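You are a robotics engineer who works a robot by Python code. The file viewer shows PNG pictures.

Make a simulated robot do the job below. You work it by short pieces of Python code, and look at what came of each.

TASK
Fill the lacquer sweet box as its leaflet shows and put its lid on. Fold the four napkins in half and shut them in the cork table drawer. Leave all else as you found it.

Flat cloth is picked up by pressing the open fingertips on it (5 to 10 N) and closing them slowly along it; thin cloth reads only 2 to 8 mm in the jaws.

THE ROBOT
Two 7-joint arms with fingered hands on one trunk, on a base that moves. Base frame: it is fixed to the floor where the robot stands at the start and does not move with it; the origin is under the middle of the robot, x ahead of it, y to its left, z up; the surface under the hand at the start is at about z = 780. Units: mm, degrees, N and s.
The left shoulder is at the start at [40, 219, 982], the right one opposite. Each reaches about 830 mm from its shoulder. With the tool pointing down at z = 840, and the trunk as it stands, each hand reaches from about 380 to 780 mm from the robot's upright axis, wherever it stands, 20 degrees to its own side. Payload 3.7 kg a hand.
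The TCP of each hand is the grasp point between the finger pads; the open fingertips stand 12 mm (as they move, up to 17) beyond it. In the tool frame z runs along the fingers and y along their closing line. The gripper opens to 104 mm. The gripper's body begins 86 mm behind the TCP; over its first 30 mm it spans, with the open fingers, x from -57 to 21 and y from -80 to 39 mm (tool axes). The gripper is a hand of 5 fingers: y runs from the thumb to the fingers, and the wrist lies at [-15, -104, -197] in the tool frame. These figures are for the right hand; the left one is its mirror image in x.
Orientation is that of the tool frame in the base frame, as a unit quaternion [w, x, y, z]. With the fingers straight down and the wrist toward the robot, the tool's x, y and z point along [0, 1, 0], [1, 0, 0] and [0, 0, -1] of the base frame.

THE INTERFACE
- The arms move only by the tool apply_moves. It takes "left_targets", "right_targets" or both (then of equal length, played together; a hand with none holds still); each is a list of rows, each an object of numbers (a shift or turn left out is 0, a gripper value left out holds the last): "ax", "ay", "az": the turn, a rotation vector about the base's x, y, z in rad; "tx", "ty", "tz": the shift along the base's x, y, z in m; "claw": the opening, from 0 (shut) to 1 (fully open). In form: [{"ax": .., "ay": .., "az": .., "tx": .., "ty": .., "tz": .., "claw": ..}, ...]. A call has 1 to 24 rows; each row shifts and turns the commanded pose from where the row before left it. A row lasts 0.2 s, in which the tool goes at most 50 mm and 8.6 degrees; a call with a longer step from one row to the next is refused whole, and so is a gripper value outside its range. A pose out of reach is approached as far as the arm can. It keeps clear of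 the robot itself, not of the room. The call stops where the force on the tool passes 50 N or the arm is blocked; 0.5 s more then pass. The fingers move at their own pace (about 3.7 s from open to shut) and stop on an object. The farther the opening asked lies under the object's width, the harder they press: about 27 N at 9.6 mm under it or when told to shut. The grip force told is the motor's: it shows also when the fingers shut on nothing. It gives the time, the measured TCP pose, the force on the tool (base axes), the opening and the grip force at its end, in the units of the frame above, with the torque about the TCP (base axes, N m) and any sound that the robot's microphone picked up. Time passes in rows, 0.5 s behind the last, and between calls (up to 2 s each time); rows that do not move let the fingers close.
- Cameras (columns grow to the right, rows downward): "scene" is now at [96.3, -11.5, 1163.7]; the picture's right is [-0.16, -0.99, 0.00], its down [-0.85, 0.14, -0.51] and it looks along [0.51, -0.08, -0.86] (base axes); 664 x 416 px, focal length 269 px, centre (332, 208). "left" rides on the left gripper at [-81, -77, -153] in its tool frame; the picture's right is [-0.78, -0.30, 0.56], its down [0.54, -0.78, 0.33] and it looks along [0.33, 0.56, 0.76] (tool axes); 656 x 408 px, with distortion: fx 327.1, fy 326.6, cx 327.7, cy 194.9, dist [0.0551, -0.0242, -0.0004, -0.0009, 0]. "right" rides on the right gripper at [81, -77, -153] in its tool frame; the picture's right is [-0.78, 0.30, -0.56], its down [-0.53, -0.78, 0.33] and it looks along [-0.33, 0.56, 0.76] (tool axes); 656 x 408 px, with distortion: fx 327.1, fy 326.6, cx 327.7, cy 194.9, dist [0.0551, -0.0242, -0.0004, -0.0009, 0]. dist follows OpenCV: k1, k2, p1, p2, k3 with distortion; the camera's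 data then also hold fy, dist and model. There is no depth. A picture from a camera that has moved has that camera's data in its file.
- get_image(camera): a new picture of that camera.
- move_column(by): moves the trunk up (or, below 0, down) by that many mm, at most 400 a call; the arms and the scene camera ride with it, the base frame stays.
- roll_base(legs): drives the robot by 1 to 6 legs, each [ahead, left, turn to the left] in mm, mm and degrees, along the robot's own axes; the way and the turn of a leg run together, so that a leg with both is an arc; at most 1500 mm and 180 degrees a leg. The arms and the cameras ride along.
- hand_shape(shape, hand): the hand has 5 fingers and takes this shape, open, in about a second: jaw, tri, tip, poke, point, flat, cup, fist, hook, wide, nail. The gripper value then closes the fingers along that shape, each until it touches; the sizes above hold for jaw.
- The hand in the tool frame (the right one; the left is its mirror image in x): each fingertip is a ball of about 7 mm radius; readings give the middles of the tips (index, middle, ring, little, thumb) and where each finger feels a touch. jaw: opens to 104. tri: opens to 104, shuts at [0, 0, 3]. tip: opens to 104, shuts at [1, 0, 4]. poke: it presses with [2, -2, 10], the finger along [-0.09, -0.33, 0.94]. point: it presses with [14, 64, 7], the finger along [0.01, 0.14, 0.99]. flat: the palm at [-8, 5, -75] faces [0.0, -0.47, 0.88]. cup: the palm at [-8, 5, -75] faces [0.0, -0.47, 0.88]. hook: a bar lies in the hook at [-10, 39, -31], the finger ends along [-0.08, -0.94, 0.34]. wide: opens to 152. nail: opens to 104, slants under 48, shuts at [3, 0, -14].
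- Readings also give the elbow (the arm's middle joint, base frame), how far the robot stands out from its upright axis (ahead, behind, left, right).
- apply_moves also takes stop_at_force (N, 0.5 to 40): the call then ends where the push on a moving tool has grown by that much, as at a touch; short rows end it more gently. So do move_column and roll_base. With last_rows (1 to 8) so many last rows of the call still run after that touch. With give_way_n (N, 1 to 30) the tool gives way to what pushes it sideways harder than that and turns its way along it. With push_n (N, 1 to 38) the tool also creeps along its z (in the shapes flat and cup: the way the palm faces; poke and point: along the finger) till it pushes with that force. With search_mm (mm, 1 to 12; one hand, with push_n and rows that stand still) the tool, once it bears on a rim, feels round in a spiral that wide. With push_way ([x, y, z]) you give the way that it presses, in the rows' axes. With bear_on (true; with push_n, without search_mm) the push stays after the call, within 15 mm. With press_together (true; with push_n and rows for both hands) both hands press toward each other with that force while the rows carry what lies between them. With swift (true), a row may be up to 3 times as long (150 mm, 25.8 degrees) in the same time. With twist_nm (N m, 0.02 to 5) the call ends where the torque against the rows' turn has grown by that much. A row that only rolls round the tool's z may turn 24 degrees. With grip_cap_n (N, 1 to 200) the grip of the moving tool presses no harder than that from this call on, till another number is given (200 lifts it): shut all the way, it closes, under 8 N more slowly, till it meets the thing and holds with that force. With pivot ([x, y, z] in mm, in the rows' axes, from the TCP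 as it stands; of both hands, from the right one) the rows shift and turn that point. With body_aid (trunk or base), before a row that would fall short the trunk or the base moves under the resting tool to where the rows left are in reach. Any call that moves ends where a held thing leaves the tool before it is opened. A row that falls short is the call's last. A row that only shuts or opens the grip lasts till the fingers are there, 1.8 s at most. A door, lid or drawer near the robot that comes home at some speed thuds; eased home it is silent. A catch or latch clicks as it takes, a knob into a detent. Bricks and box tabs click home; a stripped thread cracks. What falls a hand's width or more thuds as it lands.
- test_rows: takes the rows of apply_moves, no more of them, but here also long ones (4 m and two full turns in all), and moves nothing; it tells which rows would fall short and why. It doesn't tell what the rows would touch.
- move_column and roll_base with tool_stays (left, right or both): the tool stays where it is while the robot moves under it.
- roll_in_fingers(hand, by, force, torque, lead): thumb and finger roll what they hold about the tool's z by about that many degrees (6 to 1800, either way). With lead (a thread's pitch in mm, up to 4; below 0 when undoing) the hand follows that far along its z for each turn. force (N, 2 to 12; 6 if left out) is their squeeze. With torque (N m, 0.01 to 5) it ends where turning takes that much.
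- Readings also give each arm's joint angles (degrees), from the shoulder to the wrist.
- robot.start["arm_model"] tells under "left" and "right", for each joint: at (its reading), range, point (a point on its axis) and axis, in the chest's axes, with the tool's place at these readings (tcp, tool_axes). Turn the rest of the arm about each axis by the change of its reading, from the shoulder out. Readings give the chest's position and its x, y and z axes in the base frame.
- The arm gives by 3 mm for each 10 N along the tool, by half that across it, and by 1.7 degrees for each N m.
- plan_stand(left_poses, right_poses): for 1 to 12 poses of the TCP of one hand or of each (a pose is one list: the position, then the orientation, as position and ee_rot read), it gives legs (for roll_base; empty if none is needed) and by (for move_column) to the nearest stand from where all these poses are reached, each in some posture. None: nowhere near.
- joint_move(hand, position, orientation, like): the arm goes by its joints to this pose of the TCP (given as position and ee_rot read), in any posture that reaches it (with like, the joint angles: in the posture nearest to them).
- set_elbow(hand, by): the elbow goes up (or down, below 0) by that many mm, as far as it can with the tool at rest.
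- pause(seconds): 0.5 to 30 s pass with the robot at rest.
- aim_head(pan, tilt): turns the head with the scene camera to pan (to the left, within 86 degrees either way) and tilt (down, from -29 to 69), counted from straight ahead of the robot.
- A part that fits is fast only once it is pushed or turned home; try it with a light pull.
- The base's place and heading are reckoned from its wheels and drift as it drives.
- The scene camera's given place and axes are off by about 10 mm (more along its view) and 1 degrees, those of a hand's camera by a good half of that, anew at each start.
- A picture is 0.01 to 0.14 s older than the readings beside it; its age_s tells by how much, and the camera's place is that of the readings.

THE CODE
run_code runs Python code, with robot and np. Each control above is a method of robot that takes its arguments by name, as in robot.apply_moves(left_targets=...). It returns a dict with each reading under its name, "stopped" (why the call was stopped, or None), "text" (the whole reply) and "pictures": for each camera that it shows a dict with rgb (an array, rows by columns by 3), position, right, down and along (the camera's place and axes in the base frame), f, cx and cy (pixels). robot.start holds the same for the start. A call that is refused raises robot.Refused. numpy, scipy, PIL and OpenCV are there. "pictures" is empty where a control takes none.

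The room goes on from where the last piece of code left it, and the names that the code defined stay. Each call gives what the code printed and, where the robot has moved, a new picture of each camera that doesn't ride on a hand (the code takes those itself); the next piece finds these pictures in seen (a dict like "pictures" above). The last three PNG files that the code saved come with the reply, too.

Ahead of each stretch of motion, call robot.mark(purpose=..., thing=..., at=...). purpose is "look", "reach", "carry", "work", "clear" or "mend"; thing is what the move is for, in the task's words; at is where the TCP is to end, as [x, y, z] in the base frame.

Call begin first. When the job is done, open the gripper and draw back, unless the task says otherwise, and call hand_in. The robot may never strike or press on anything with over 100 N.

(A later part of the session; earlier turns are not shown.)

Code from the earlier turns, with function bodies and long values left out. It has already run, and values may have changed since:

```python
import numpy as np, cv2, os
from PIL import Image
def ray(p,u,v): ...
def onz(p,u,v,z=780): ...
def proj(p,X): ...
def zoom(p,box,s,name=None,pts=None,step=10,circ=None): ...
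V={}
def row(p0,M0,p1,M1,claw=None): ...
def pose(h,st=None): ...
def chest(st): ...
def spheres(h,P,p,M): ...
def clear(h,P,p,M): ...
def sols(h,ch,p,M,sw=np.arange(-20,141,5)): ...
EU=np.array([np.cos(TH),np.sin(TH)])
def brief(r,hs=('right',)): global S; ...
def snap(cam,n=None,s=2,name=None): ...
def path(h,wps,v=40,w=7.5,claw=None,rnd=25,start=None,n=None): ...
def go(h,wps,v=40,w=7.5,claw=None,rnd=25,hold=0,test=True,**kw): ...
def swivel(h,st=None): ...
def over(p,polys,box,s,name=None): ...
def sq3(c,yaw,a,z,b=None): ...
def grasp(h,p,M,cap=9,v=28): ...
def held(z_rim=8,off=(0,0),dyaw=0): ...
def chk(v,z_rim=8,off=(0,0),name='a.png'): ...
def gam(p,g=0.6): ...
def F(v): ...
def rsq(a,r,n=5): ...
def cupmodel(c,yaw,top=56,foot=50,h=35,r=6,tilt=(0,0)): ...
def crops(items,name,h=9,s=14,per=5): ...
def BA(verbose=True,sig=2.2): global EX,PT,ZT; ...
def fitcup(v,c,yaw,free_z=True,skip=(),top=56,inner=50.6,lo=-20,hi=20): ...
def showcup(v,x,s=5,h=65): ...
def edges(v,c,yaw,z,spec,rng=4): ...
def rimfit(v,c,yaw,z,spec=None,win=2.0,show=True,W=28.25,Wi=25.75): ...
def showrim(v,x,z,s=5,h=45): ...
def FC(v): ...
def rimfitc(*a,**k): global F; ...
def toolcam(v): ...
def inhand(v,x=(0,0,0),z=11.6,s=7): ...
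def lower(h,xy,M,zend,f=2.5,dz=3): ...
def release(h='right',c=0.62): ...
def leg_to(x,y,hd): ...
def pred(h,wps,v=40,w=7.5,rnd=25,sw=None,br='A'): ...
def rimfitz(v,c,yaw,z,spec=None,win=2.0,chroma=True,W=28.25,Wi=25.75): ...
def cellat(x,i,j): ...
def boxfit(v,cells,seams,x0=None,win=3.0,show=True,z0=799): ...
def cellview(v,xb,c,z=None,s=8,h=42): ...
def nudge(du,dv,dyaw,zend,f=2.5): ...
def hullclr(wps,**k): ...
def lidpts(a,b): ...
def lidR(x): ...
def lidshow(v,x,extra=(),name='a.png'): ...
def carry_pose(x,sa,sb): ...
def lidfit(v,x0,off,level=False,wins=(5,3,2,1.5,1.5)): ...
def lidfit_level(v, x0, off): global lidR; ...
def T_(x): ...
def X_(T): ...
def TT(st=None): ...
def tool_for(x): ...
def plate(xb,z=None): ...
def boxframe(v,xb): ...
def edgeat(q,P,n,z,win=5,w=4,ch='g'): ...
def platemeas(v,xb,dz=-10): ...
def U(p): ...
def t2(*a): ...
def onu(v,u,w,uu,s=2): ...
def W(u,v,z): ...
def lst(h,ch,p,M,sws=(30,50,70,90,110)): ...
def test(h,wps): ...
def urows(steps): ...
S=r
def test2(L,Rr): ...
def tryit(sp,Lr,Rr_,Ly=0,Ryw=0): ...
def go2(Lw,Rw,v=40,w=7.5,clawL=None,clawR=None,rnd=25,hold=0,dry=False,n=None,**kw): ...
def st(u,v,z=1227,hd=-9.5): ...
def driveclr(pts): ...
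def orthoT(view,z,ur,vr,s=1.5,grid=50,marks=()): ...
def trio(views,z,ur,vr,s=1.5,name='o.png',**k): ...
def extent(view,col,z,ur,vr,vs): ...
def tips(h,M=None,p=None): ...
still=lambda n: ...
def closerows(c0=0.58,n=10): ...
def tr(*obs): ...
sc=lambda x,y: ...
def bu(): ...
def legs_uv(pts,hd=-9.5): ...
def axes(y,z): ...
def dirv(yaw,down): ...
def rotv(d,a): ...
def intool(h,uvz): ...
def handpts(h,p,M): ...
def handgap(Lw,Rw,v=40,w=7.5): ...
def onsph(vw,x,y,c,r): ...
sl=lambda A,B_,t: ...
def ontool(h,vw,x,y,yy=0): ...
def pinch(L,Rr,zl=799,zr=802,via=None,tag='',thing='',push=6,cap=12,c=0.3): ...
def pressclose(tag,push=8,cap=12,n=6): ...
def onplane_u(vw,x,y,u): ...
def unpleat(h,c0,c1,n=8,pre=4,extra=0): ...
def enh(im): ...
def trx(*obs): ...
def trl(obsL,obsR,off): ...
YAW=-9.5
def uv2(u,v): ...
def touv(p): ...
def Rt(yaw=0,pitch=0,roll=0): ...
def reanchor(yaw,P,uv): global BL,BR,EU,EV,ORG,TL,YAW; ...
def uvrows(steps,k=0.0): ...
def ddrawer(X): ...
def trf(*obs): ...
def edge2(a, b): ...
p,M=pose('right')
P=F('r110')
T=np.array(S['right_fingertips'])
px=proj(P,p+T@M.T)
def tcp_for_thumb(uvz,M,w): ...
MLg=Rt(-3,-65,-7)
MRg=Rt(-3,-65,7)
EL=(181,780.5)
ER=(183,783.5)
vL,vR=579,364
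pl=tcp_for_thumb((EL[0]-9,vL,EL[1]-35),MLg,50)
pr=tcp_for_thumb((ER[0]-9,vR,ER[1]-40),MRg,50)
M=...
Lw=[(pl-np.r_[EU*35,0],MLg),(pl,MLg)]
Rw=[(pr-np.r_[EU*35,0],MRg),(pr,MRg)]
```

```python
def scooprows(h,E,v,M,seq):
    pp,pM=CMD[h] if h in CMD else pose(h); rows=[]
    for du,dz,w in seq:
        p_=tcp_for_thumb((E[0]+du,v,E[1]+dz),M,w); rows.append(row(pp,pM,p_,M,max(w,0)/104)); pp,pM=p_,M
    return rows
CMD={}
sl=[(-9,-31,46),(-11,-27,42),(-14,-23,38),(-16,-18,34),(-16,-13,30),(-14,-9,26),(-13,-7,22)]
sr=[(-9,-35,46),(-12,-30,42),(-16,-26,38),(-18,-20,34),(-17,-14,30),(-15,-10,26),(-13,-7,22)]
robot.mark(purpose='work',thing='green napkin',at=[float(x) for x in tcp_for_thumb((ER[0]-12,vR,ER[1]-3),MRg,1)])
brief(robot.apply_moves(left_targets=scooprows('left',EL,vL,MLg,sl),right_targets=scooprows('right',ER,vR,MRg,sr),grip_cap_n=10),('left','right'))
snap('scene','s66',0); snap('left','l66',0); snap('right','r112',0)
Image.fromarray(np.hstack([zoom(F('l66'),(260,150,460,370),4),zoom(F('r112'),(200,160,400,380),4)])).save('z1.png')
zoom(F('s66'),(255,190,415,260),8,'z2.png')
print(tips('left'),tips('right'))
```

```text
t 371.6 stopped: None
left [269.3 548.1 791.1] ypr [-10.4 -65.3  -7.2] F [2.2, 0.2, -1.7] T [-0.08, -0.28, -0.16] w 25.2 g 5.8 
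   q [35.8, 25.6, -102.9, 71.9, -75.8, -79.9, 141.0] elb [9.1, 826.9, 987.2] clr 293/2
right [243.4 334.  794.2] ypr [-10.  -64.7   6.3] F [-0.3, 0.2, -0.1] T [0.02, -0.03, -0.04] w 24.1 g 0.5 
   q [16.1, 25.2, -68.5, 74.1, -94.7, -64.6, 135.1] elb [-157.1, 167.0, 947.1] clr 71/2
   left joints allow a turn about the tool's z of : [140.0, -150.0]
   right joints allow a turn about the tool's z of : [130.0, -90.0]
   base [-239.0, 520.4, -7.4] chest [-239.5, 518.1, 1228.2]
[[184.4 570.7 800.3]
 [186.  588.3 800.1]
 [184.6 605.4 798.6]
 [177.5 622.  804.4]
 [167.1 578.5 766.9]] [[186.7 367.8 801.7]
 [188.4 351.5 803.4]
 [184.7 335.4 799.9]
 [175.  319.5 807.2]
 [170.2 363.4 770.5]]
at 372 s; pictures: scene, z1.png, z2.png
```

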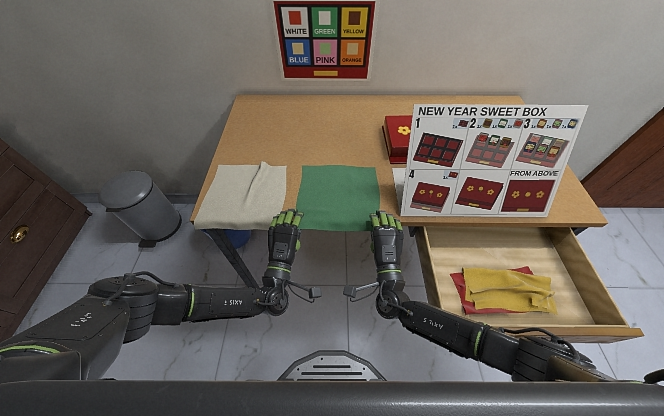

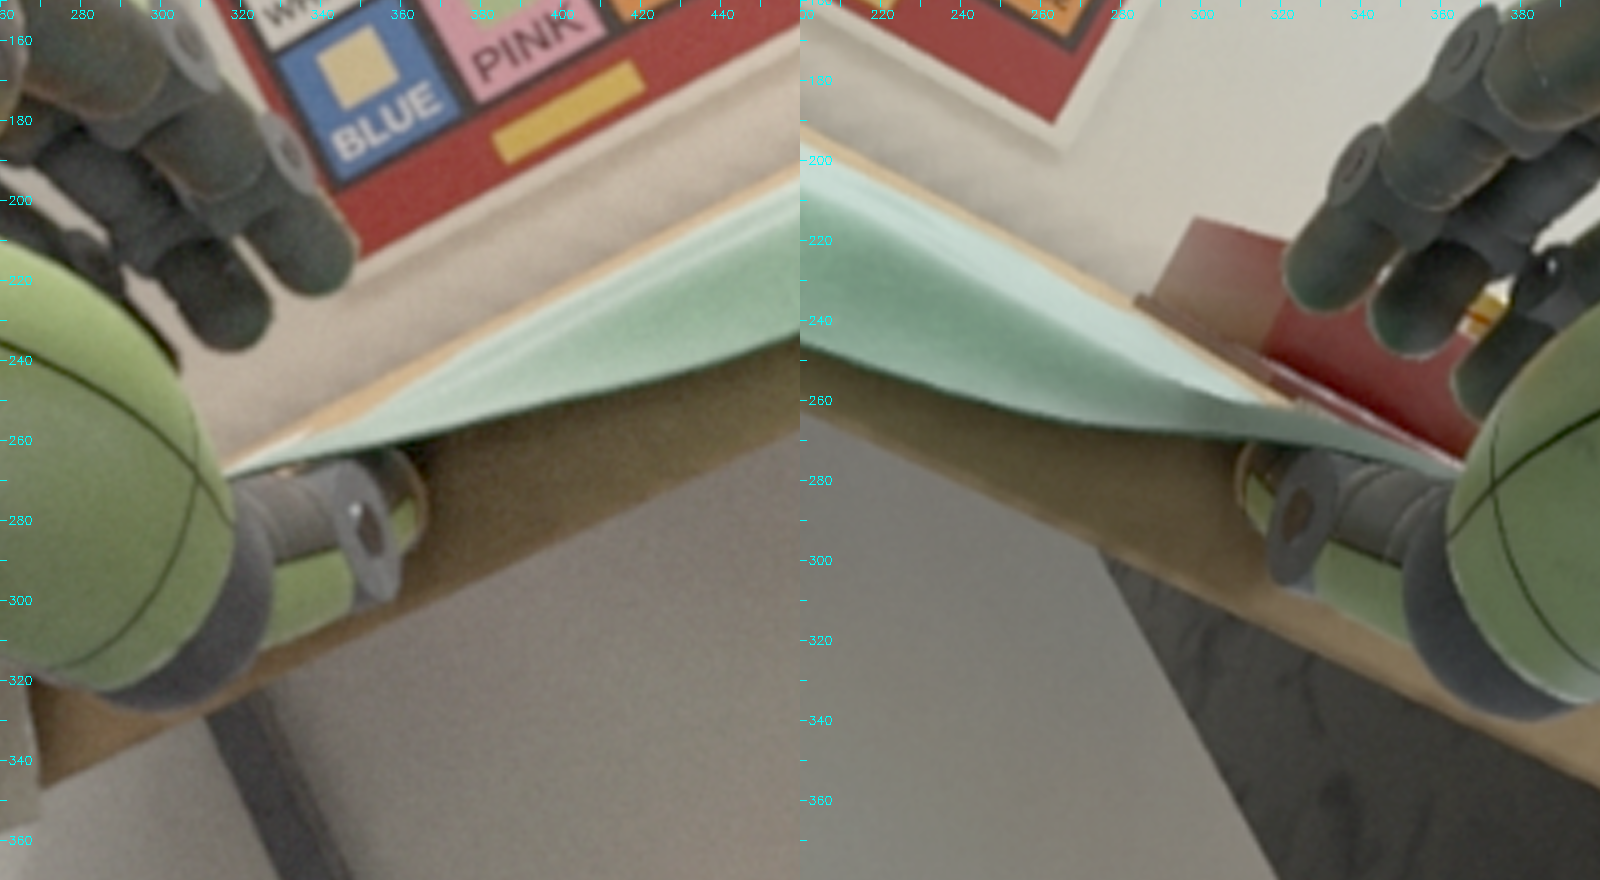

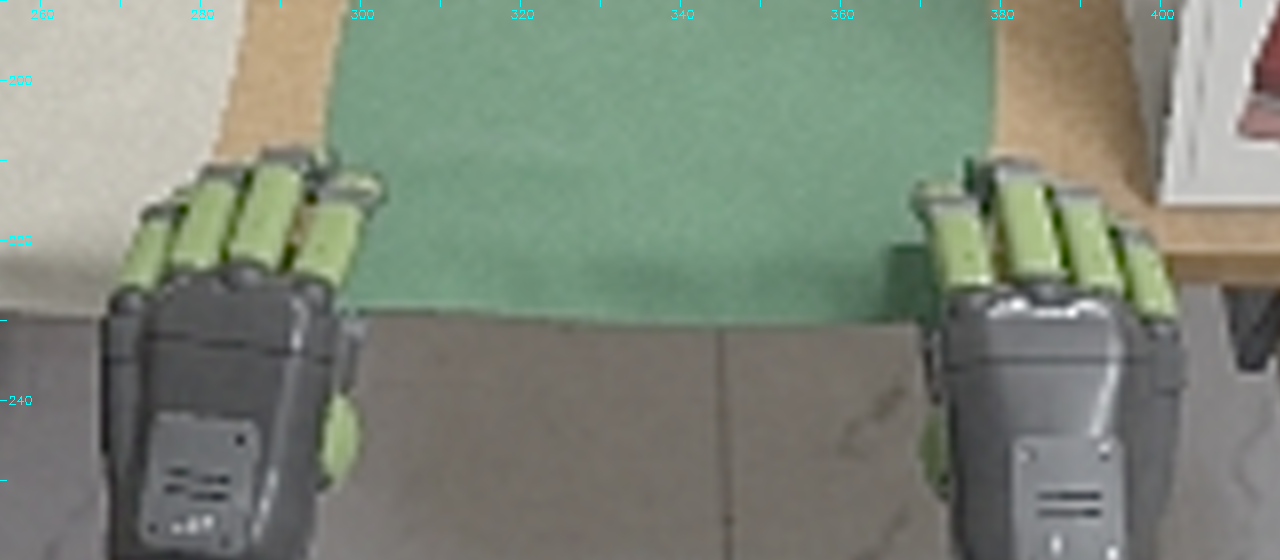

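```python
sl=[(-12.5,-5.5,20),(-12,-4.5,15),(-11.5,-3.5,10),(-11,-2.5,5),(-11,-2,1)]
rl=scooprows('left',EL,vL,MLg,sl); rr=scooprows('right',ER,vR,MRg,[(a-0.5,b,c) for a,b,c in sl])
for r_ in rl+rr: r_['claw']=0.0
brief(robot.apply_moves(left_targets=rl+still(3),right_targets=rr+still(3),grip_cap_n=10),('left','right'))
snap('scene','s67',0); snap('left','l67',0); snap('right','r113',0)
Image.fromarray(np.hstack([zoom(F('l67'),(260,150,460,370),4),zoom(F('r113'),(200,160,400,380),4)])).save('z1.png')
print(tips('left'),tips('right')); print(S['left_fingertips'],S['right_fingertips'])
```

```text
t 374.2 stopped: None
left [266.3 549.7 787.3] ypr [-10.5 -64.9  -7.1] F [2.3, 0.2, 0.5] T [-0.06, -0.28, -0.12] w 0.0 g 10.2 
   q [35.3, 25.6, -102.9, 71.9, -75.8, -79.8, 141.1] elb [7.1, 828.1, 986.0] clr 294/2
right [240.2 335.7 789.7] ypr [-10.  -65.2   6.4] F [-0.1, 0.1, 0.0] T [0.01, -0.03, -0.01] w 0.0 g 10.1 
   q [15.9, 24.5, -68.9, 72.6, -95.8, -65.6, 136.1] elb [-156.9, 171.1, 946.2] clr 73/2
   left_mean force : [2.3, 0.17, -0.1]
   right_mean force : [-0.22, 0.19, 0.02]
   left joints allow a turn about the tool's z of : [140.0, -150.0]
   right joints allow a turn about the tool's z of : [130.0, -90.0]
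   base [-239.0, 520.4, -7.4] chest [-239.8, 518.2, 1228.2]
[[173.3 571.8 782.1]
 [177.2 589.7 779.6]
 [174.1 607.2 778.6]
 [168.2 624.5 785. ]
 [170.9 579.  771.1]] [[177.  372.5 784.3]
 [178.4 353.2 783.2]
 [174.8 337.2 780.3]
 [165.2 320.  787. ]
 [174.1 364.8 775. ]]
[[-7.2, 3.1, 3.3], [11.2, 2.1, 4.8], [28.0, -0.5, -0.5], [43.7, 2.4, -11.4], [0.0, -8.0, 4.6]] [[8.3, 3.2, 4.1], [-11.1, 3.1, 4.4], [-27.0, -0.7, 1.2], [-43.2, 1.6, -11.6], [0.4, -6.3, 4.8]]
at 374 s; pictures: scene, z1.png
```

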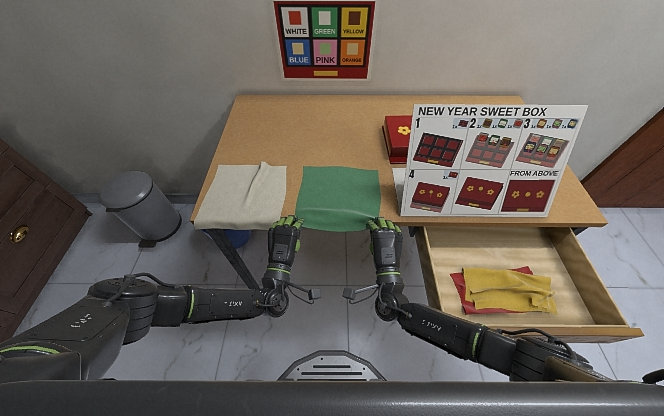

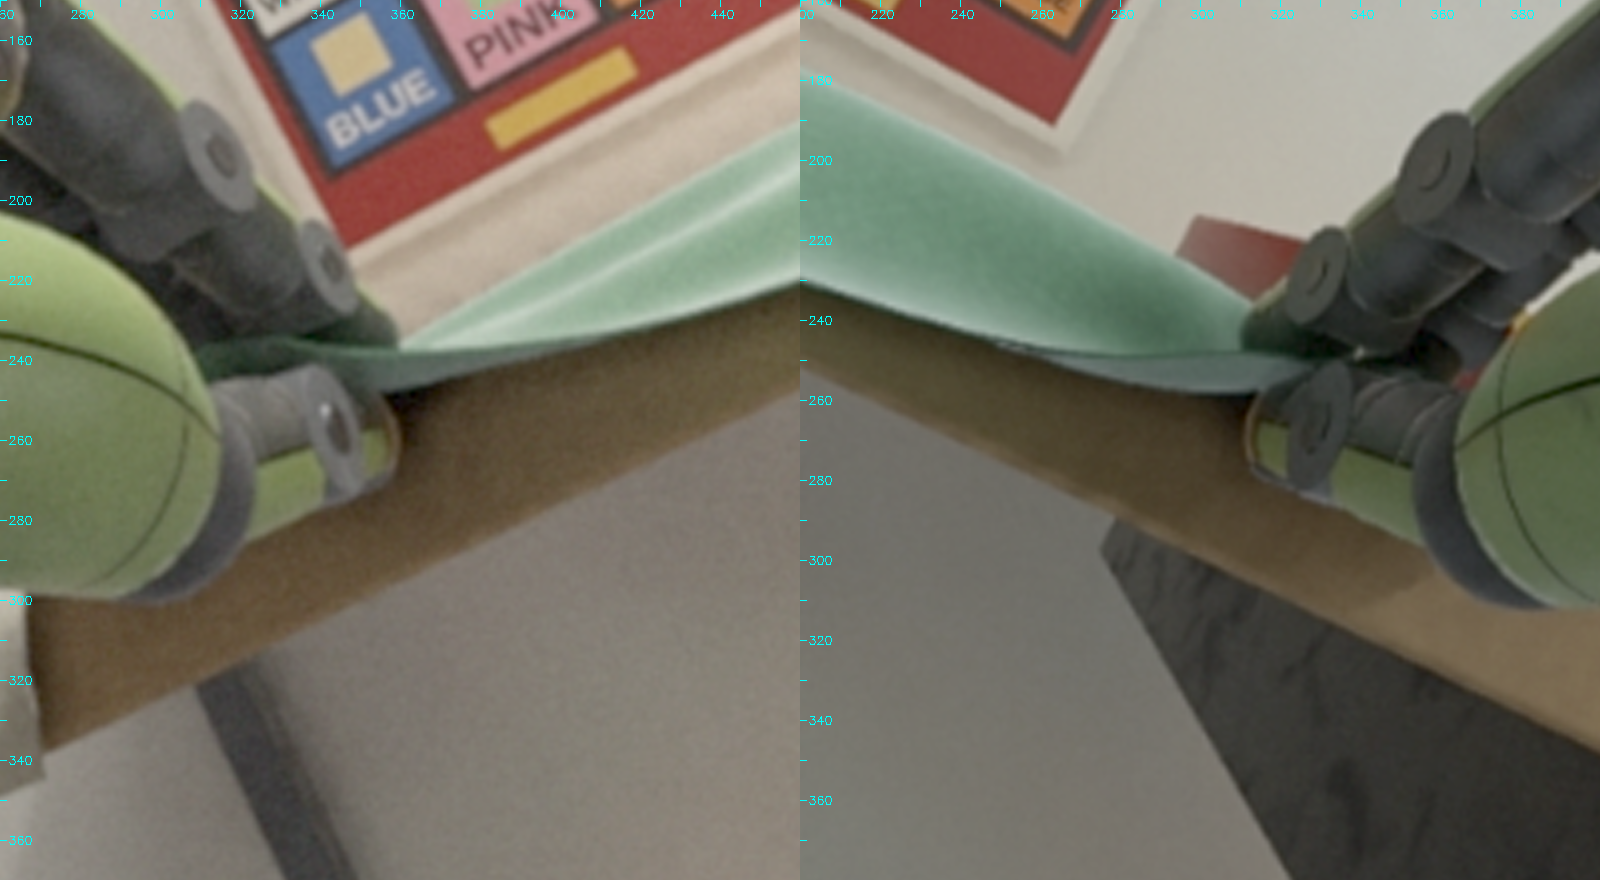

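```python
print(U(pose('left')[0]),U(pose('right')[0]))
robot.mark(purpose='carry',thing='green napkin',at=[float(x) for x in W(115,372,1030)])
Lw=[(W(167,577,820),Rt(-3,-60,-7)),(W(160,577,880),Rt(-2,-48,-7))]; Rw=[(W(170,366,823),Rt(-3,-60,7)),(W(163,367,883),Rt(-2,-48,7))]
go2(Lw,Rw,v=16,w=4,rnd=15)
snap('scene','s68',2,'scene.png'); snap('left','l68',1,'left.png'); snap('right','r114',1,'right.png')
print(S['left_fingertips'],S['right_fingertips'])
```

```text
[170. 580. 787.] [172. 364. 790.]
rows 7 min cam dist 87 every row is in reach
t 376.0 stopped: None
left [256.6 548.  879.8] ypr [-10.  -48.2  -6.9] F [1.7, 0.3, -1.0] T [-0.05, -0.09, -0.15] w 0.0 g 10.5 
   q [45.2, 39.8, -98.4, 109.2, -49.0, -72.4, 114.2] elb [28.9, 893.0, 1046.0] clr 310/2
right [231.1 339.2 882.8] ypr [ -9.6 -48.1   7.1] F [0.0, 0.3, -0.2] T [-0.01, -0.05, -0.02] w 0.0 g 9.5 
   q [14.7, 36.2, -59.6, 110.3, -56.6, -55.6, 96.6] elb [-176.0, 113.9, 973.9] clr 121/2
   left joints allow a turn about the tool's z of : [120.0, -150.0]
   right joints allow a turn about the tool's z of : [100.0, -120.0]
   base [-239.0, 520.4, -7.4] chest [-239.4, 517.9, 1227.9]
[[-7.2, 3.1, 3.3], [10.8, 0.8, 5.4], [28.0, -0.5, -0.5], [43.7, 2.4, -11.4], [0.0, -8.0, 4.6]] [[8.3, 3.2, 4.1], [-11.1, 3.1, 4.4], [-27.0, -0.7, 1.2], [-43.2, 1.6, -11.6], [0.4, -6.3, 4.8]]
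at 376 s; pictures: scene, scene.png, left.png, right.png
```

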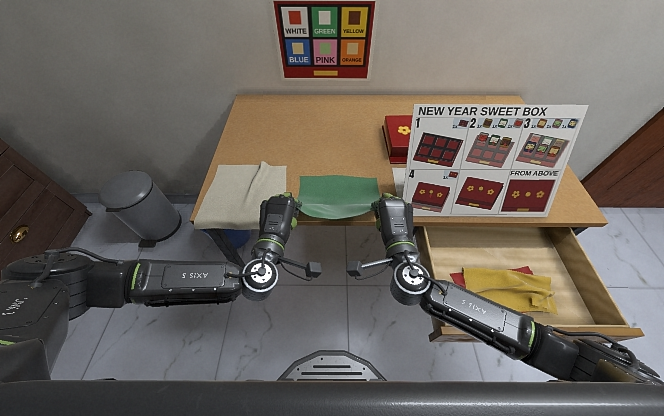

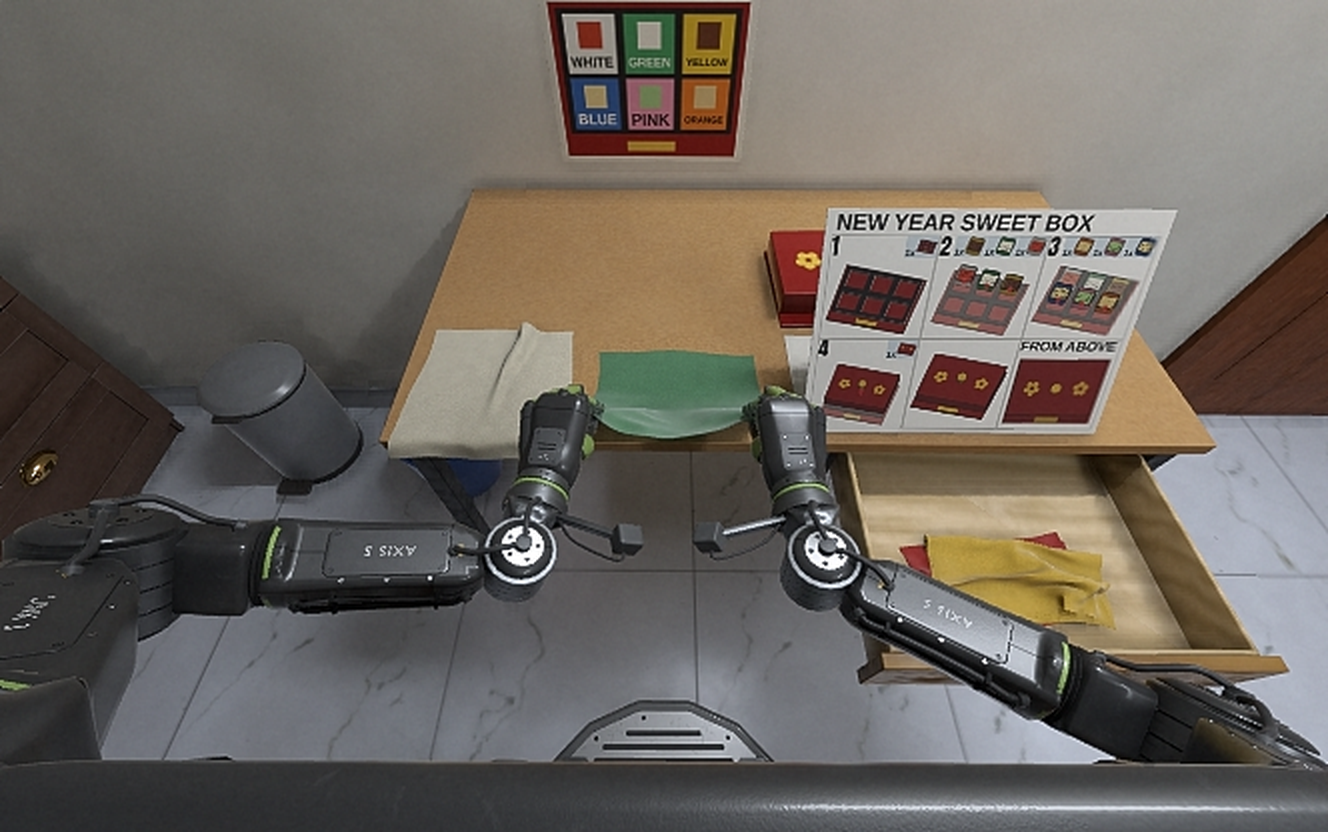

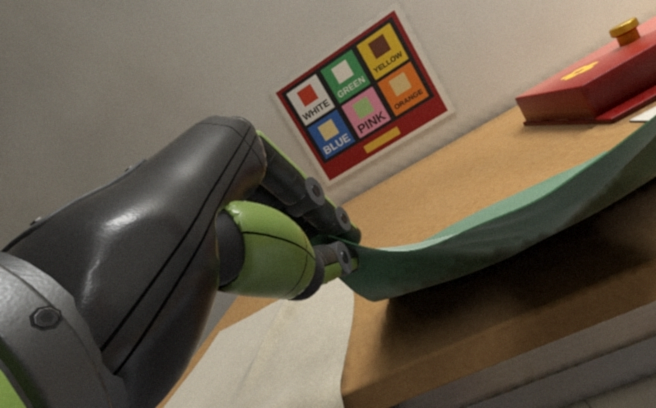

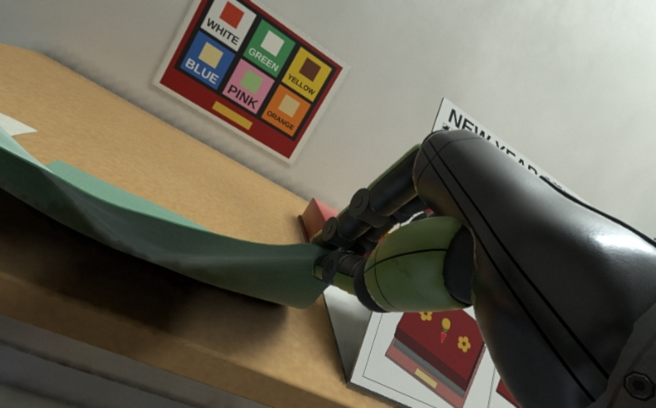

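```python
Lw=[(W(152,578,960),Rt(-1,-32,-7)),(W(125,579,1035),Rt(0,-18,-7))]; Rw=[(W(155,366,963),Rt(-1,-32,7)),(W(128,366,1038),Rt(0,-18,7))]
go2(Lw,Rw,v=18,w=4,rnd=25,hold=2)
snap('scene','s69',2,'scene.png'); snap('left','l69',1,'left.png'); snap('right','r115',1,'right.png')
print(S['left_fingertips'],S['right_fingertips'])
```

```text
rows 12 min cam dist 89 every row is in reach
t 378.6 stopped: None
left [ 220.8  555.3 1034.9] ypr [ -7.5 -17.8  -6.7] F [0.8, 0.2, 0.0] T [-0.01, 0.08, -0.07] w 0.0 g 9.9 
   q [70.6, 43.8, -78.7, 135.5, 23.9, -88.9, 86.9] elb [81.2, 904.1, 1151.1] clr 362/2
right [ 196.   344.8 1038.5] ypr [ -7.5 -18.1   7. ] F [-0.1, 0.1, -0.1] T [0.0, -0.03, 0.01] w 0.0 g 10.5 
   q [41.7, 36.7, -45.6, 136.4, 16.9, -94.8, 61.8] elb [-69.1, 94.9, 1040.9] clr 214/2
   left_mean force : [0.66, 0.25, -0.02]
   right_mean force : [-0.21, 0.09, 0.01]
   left joints allow a turn about the tool's z of : [260.0, -80.0]
   right joints allow a turn about the tool's z of : [20.0, -250.0]
   base [-239.0, 520.4, -7.4] chest [-238.7, 518.1, 1227.4]
[[-7.2, 3.1, 3.3], [10.8, 0.8, 5.4], [28.0, -0.5, -0.5], [43.7, 2.4, -11.4], [0.0, -8.0, 4.6]] [[8.3, 3.2, 4.1], [-11.1, 3.1, 4.4], [-27.0, -0.7, 1.2], [-43.2, 1.6, -11.6], [0.5, -5.6, 4.8]]
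at 380 s; pictures: scene, scene.png, left.png, right.png
```

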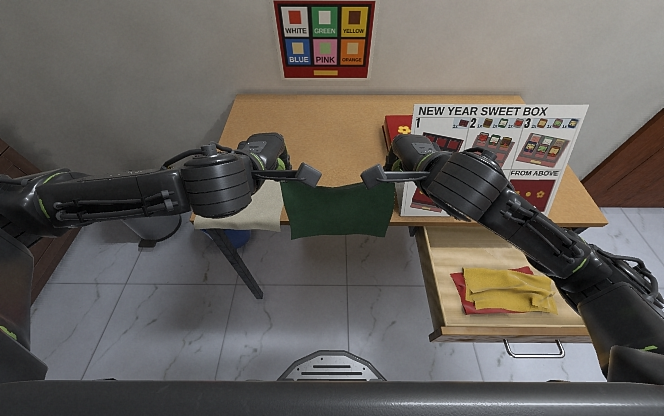

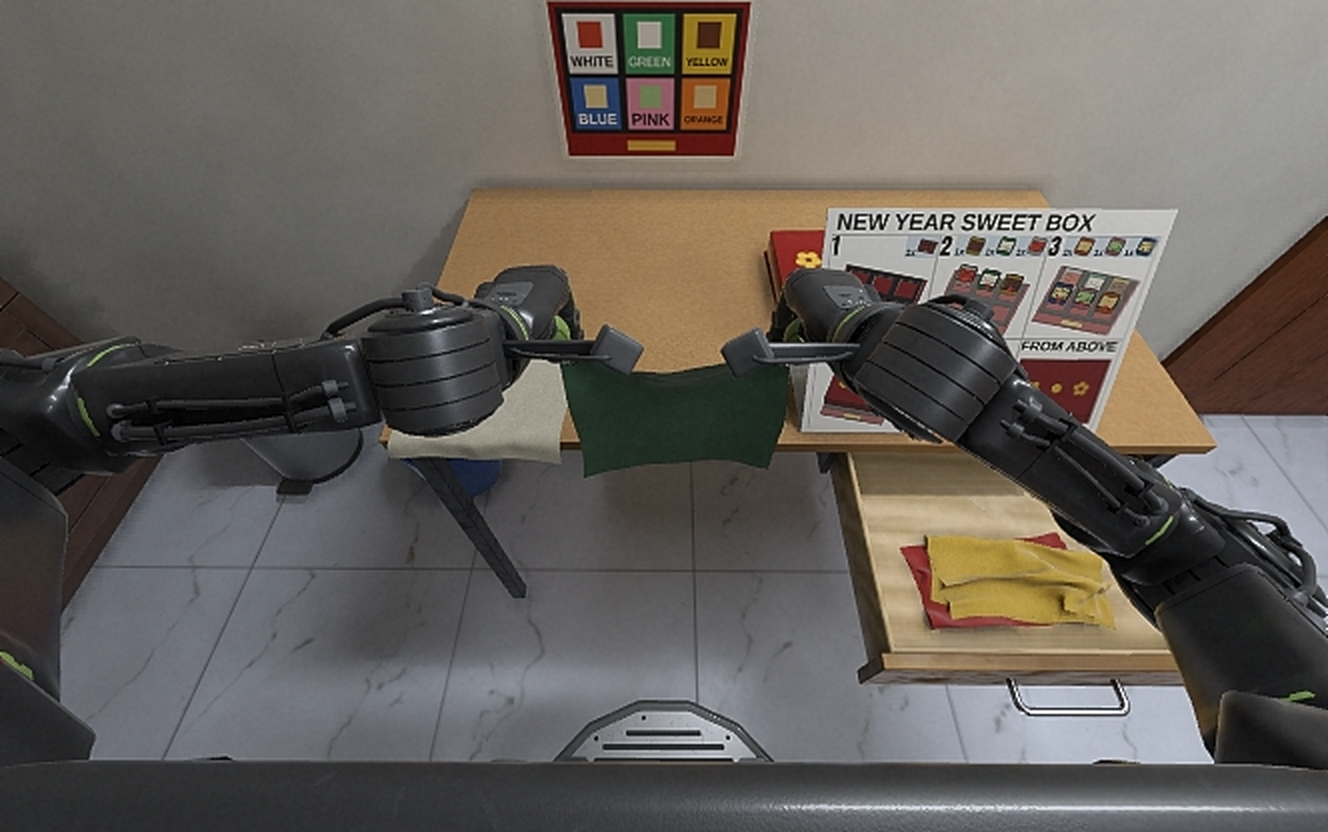

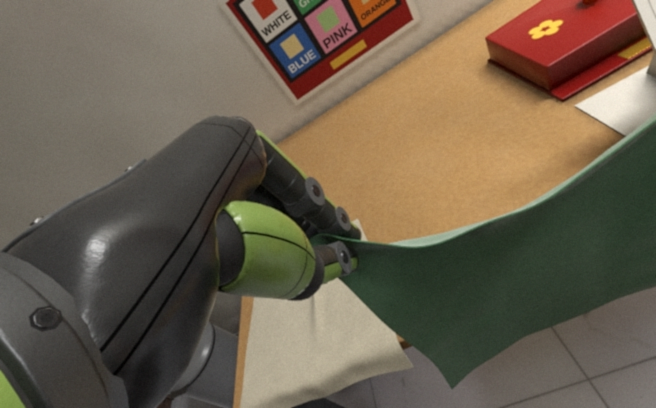

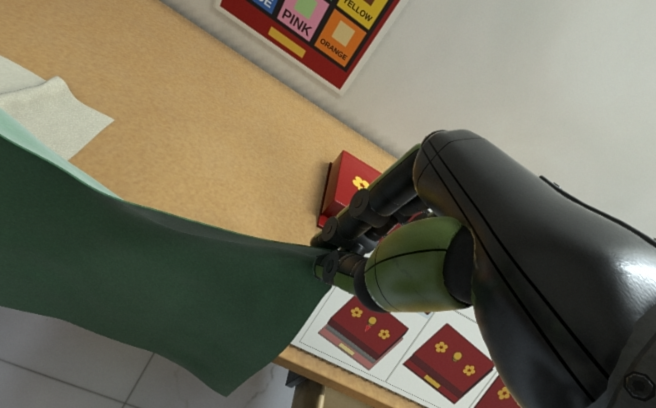

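```python
brief(robot.apply_moves(right_targets=still(1),grip_cap_n=7),('left','right'))
print(S['left_fingertips'],S['right_fingertips'])
driveclr([(-390,300),(-398,10)]); driveclr([(-398,10)])
snap('right','r116',1,'right.png')
```

```text
t 381.1 stopped: None
left [ 220.8  555.3 1034.9] ypr [ -7.5 -17.8  -6.7] F [0.9, 0.1, 0.1] T [0.01, 0.09, -0.05] w 0.0 g 10.6 
   q [70.6, 43.8, -78.7, 135.5, 23.8, -88.9, 86.9] elb [81.2, 904.1, 1151.1] clr 362/2
right [ 196.1  344.8 1038.4] ypr [ -7.6 -18.2   7.1] F [-0.2, 0.0, -0.1] T [0.0, -0.04, 0.02] w 0.0 g 7.7 
   q [41.7, 36.7, -45.7, 136.4, 16.8, -94.7, 61.9] elb [-69.1, 94.9, 1040.9] clr 214/2
   left_mean force : [0.76, 0.18, -0.02]
   right_mean force : [-0.16, 0.09, -0.1]
   right joints allow a turn about the tool's z of : [20.0, -250.0]
   base [-239.0, 520.4, -7.4] chest [-238.7, 518.1, 1227.4]
[[-7.2, 3.1, 3.3], [10.8, 0.8, 5.4], [28.0, -0.5, -0.5], [43.7, 2.4, -11.4], [0.0, -8.0, 4.6]] [[6.9, 2.7, 3.7], [-11.1, 3.1, 4.4], [-27.0, -0.7, 1.2], [-43.2, 1.6, -11.6], [0.0, -6.8, 3.5]]
[(214, 346), (216, 337), (219, 328), (223, 321), (229, 314), (234, 309), (240, 305), (245, 302), (251, 300), (256, 299), (262, 300)]
[(262, 300), (262, 294), (263, 292), (264, 292), (265, 293), (265, 294), (266, 294), (267, 295), (268, 296), (269, 297), (269, 298)]
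[(214, 346), (213, 317), (219, 293), (226, 275), (232, 265), (238, 263), (244, 269), (251, 276), (257, 283), (263, 290), (269, 298)]
at 381 s; pictures: scene, right.png
```

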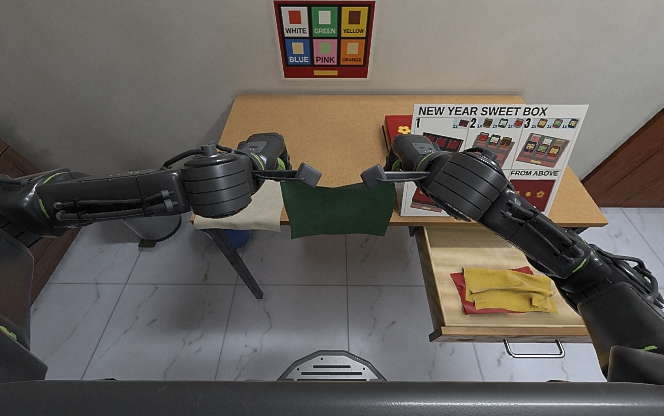

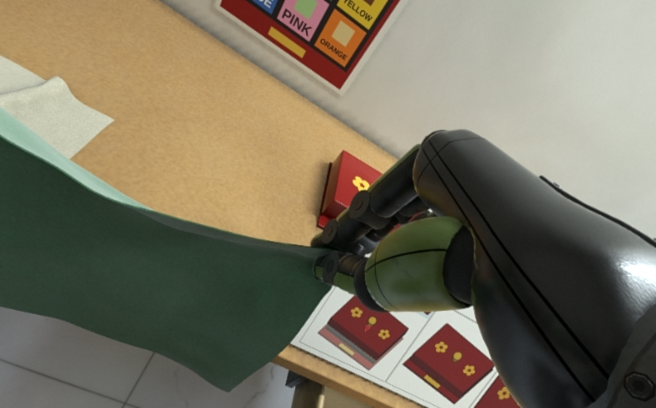

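```python
L=legs_uv([(-385,250,YAW),(-396,14,YAW)]); print(L)
robot.mark(purpose='carry',thing='green napkin',at=[float(x) for x in W(58,-104,1038)])
brief(robot.roll_base(legs=L),('left','right'))
print(bu(),U(pose('left')[0]),U(pose('right')[0])); print(S['left_fingertips'],S['right_fingertips'])
snap('scene','s70',2,'scene.png'); snap('left','l70',1,'left.png'); snap('right','r117',1,'right.png')
```

```text
[[-58.439274044245806, -234.04745508469603, -0.14999999999999947], [-10.999999999999968, -236.0, 0.0]]
t 385.1 stopped: None
left [  88.8   92.8 1035.1] ypr [ -7.8 -17.8  -6.6] F [0.6, 0.0, -0.1] T [0.0, 0.05, -0.04] w 0.0 g 10.2 
   q [70.6, 43.7, -78.7, 135.5, 23.8, -89.0, 87.0] elb [-49.1, 444.0, 1151.3] clr 269/2
right [  63.2 -117.8 1037.9] ypr [ -7.9 -18.1   7.2] F [-0.1, 0.1, -0.1] T [0.0, -0.04, 0.0] w 0.0 g 7.1 
   q [41.7, 36.7, -45.6, 136.4, 16.9, -94.9, 61.9] elb [-202.9, -364.8, 1041.1] clr 269/2
   base [-376.0, 56.3, -7.6] chest [-370.9, 57.3, 1227.1]
[-401.7    6. ] [  54.  103. 1035.] [  57. -109. 1038.]
[[-7.2, 3.1, 3.3], [10.8, 0.8, 5.4], [28.0, -0.5, -0.5], [43.7, 2.4, -11.4], [0.0, -8.0, 4.6]] [[6.9, 2.7, 3.7], [-11.1, 3.1, 4.4], [-27.0, -0.7, 1.2], [-43.2, 1.6, -11.6], [0.0, -6.8, 3.5]]
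at 386 s; pictures: scene, scene.png, left.png, right.png
```

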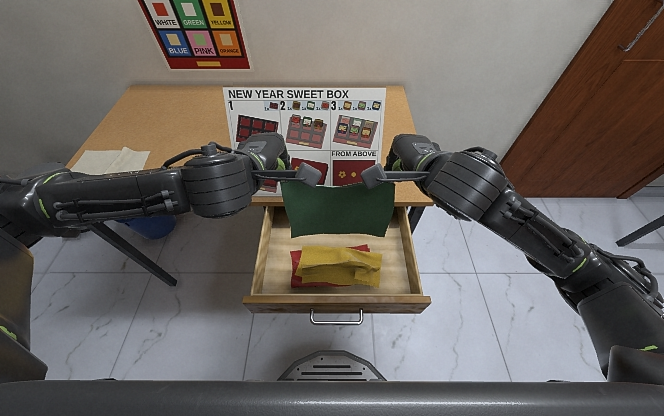

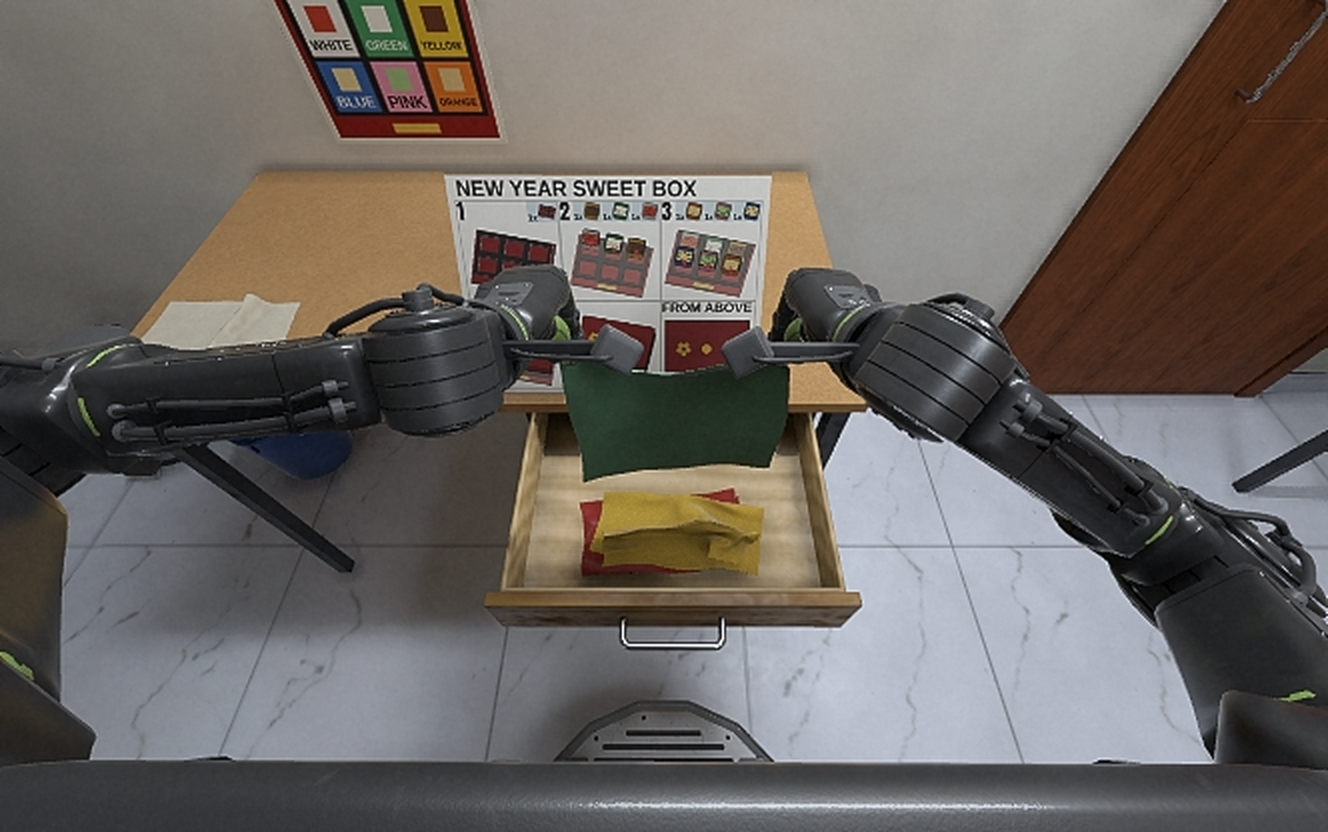

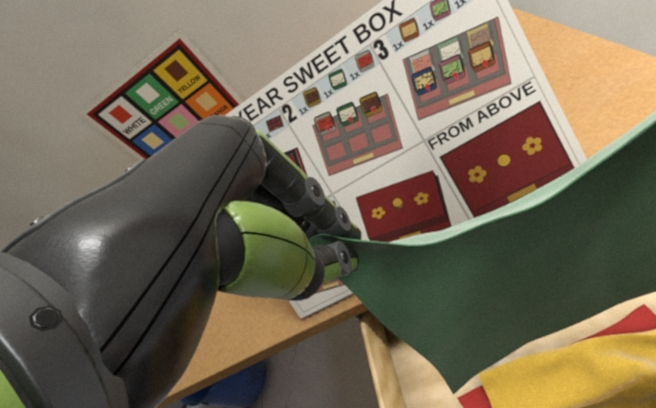

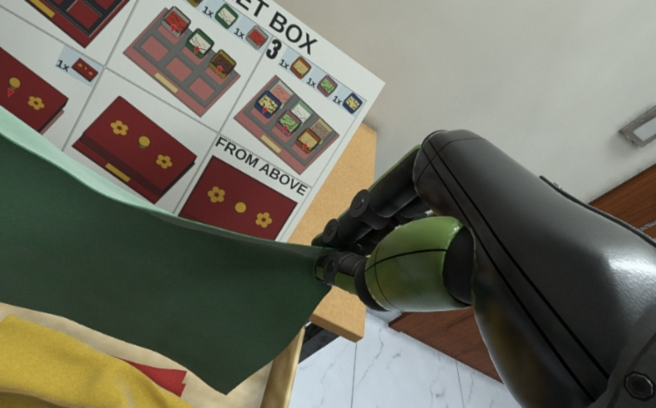

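```python
trio(['s70'],678,(-120,220),(-260,260),2.2,name='o.png')
trio(['l55','r102'],678,(-80,200),(-200,200),2.2,name='z1.png')
p=F('s70')
print('table edge',U(onz(p,255,202.5,781)),U(onz(p,420,202.5,781)),'corner',U(onz(p,433.5,202.7,781)),'front top',U(onz(p,243,302,757)),U(onz(p,431,302.5,757)))
print('bottom corners',trf(('s70',292,240.3),('l70',455,393)),trf(('s70',385.3,233.3),('r117',226,394)))
```

```text
table edge [180. 238. 781.] [ 184. -257.  781.] corner [ 184. -297.  781.] front top [-107.  223.  757.] [-104. -237.  757.]
bottom corners (array([ 33.8, 111.3, 814.2]), [1.8, 1.8]) (array([  36.3, -125.2,  848. ]), [0.7, 0.7])
at 386 s; pictures: o.png, z1.png
```

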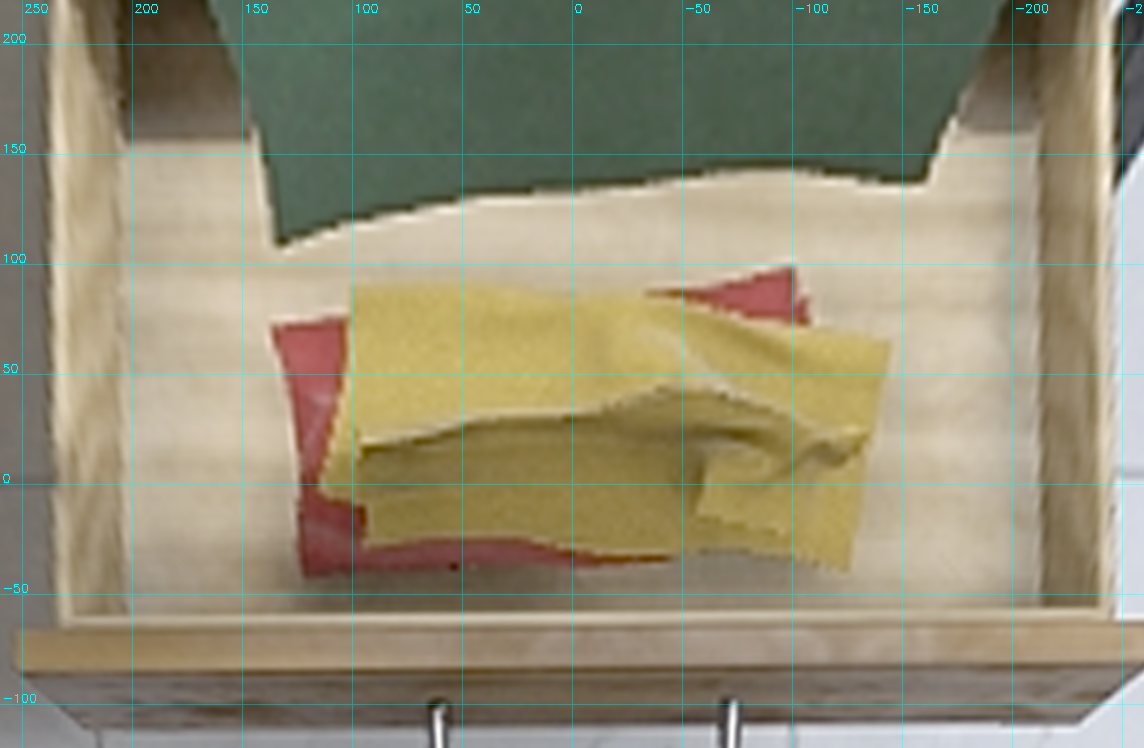

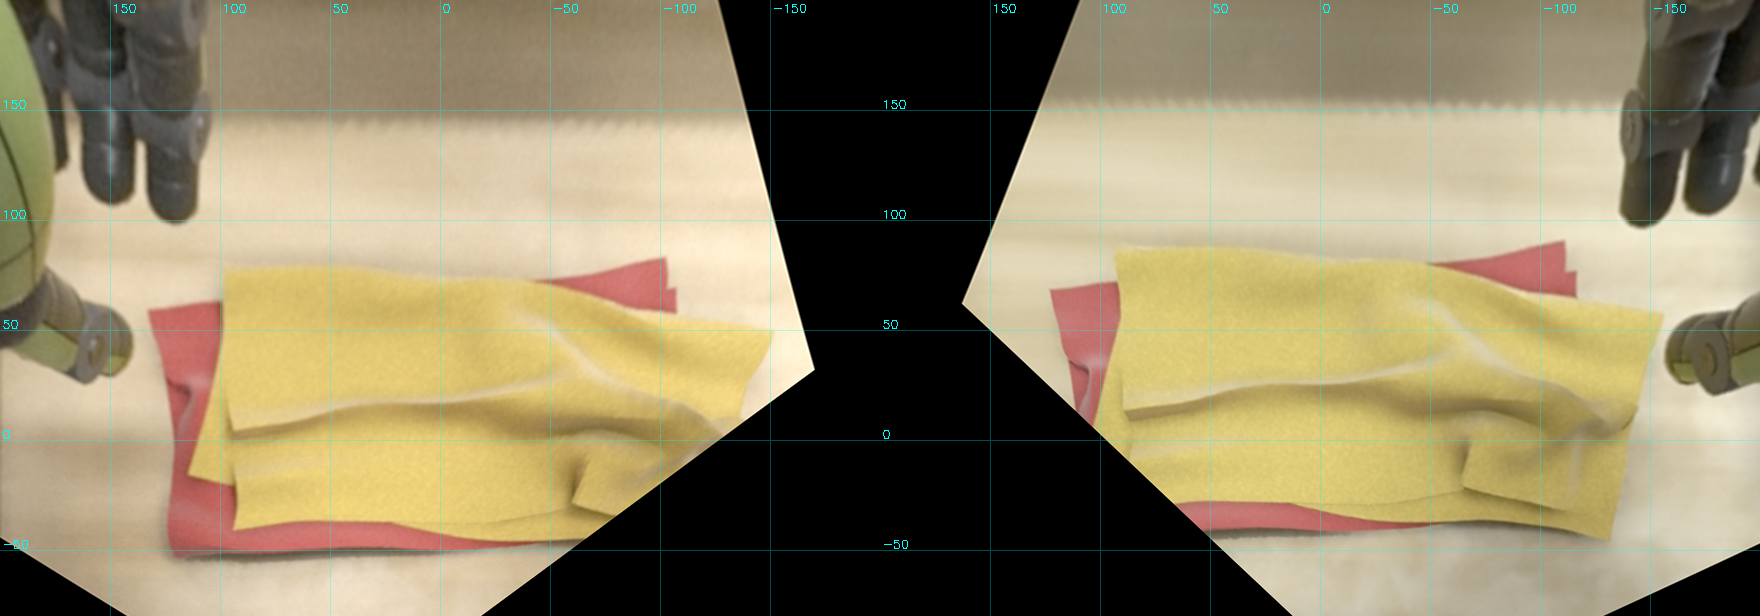

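```python
MLc=Rt(0,-18,-7); MRc=Rt(0,-18,7)
def pair(seq,vl,vr,du=3,dz=3,yl=0,yr=0):
    Lw=[(W(u,vl,z),Rt(yl,pt,-7)) for u,z,pt in seq]; Rw=[(W(u+du,vr,z+dz),Rt(yr,pt,7)) for u,z,pt in seq]; return Lw,Rw
Lw,Rw=pair([(14,945,-18),(18,915,-18),(100,833,-15)],101,-115,du=4,dz=4)
robot.mark(purpose='work',thing='green napkin',at=[float(x) for x in W(38,-115,700)])
go2(Lw,Rw,v=15,w=4,rnd=15,hold=1)
snap('scene','s71',0); snap('left','l71',1,'left.png'); snap('right','r118',1,'right.png')
trio(['s71'],685,(-120,220),(-260,260),2.2,name='o.png')
print(S['left_fingertips'],S['right_fingertips'])
```

```text
rows 19 min cam dist 88 every row is in reach
t 390.2 stopped: None
left [134.5  86.1 832.1] ypr [ -7.8 -14.8  -7. ] F [0.4, -0.2, 0.0] T [0.03, 0.04, 0.0] w 0.0 g 10.1 
   q [53.4, 38.2, -90.9, 107.1, 0.8, -63.2, 94.6] elb [-72.1, 421.9, 1070.9] clr 123/2
right [ 109.1 -129.2  837.2] ypr [ -7.7 -15.    7. ] F [-0.1, 0.0, 0.0] T [-0.01, -0.02, 0.01] w 0.0 g 6.9 
   q [26.5, 36.1, -55.0, 108.5, -0.5, -60.4, 66.7] elb [-257.9, -352.9, 995.0] clr 124/2
   left joints allow a turn about the tool's z of : [350.0, -120.0]
   right joints allow a turn about the tool's z of : [100.0, -60.0]
   base [-376.0, 56.3, -7.6] chest [-370.6, 58.7, 1226.9]
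[[-7.2, 3.1, 3.3], [10.8, 0.8, 5.4], [28.0, -0.5, -0.5], [43.7, 2.4, -11.4], [0.0, -8.0, 4.6]] [[6.9, 2.7, 3.7], [-11.1, 3.1, 4.4], [-27.0, -0.7, 1.2], [-43.2, 1.6, -11.6], [0.0, -6.8, 3.5]]
at 390 s; pictures: scene, left.png, right.png, o.png
```

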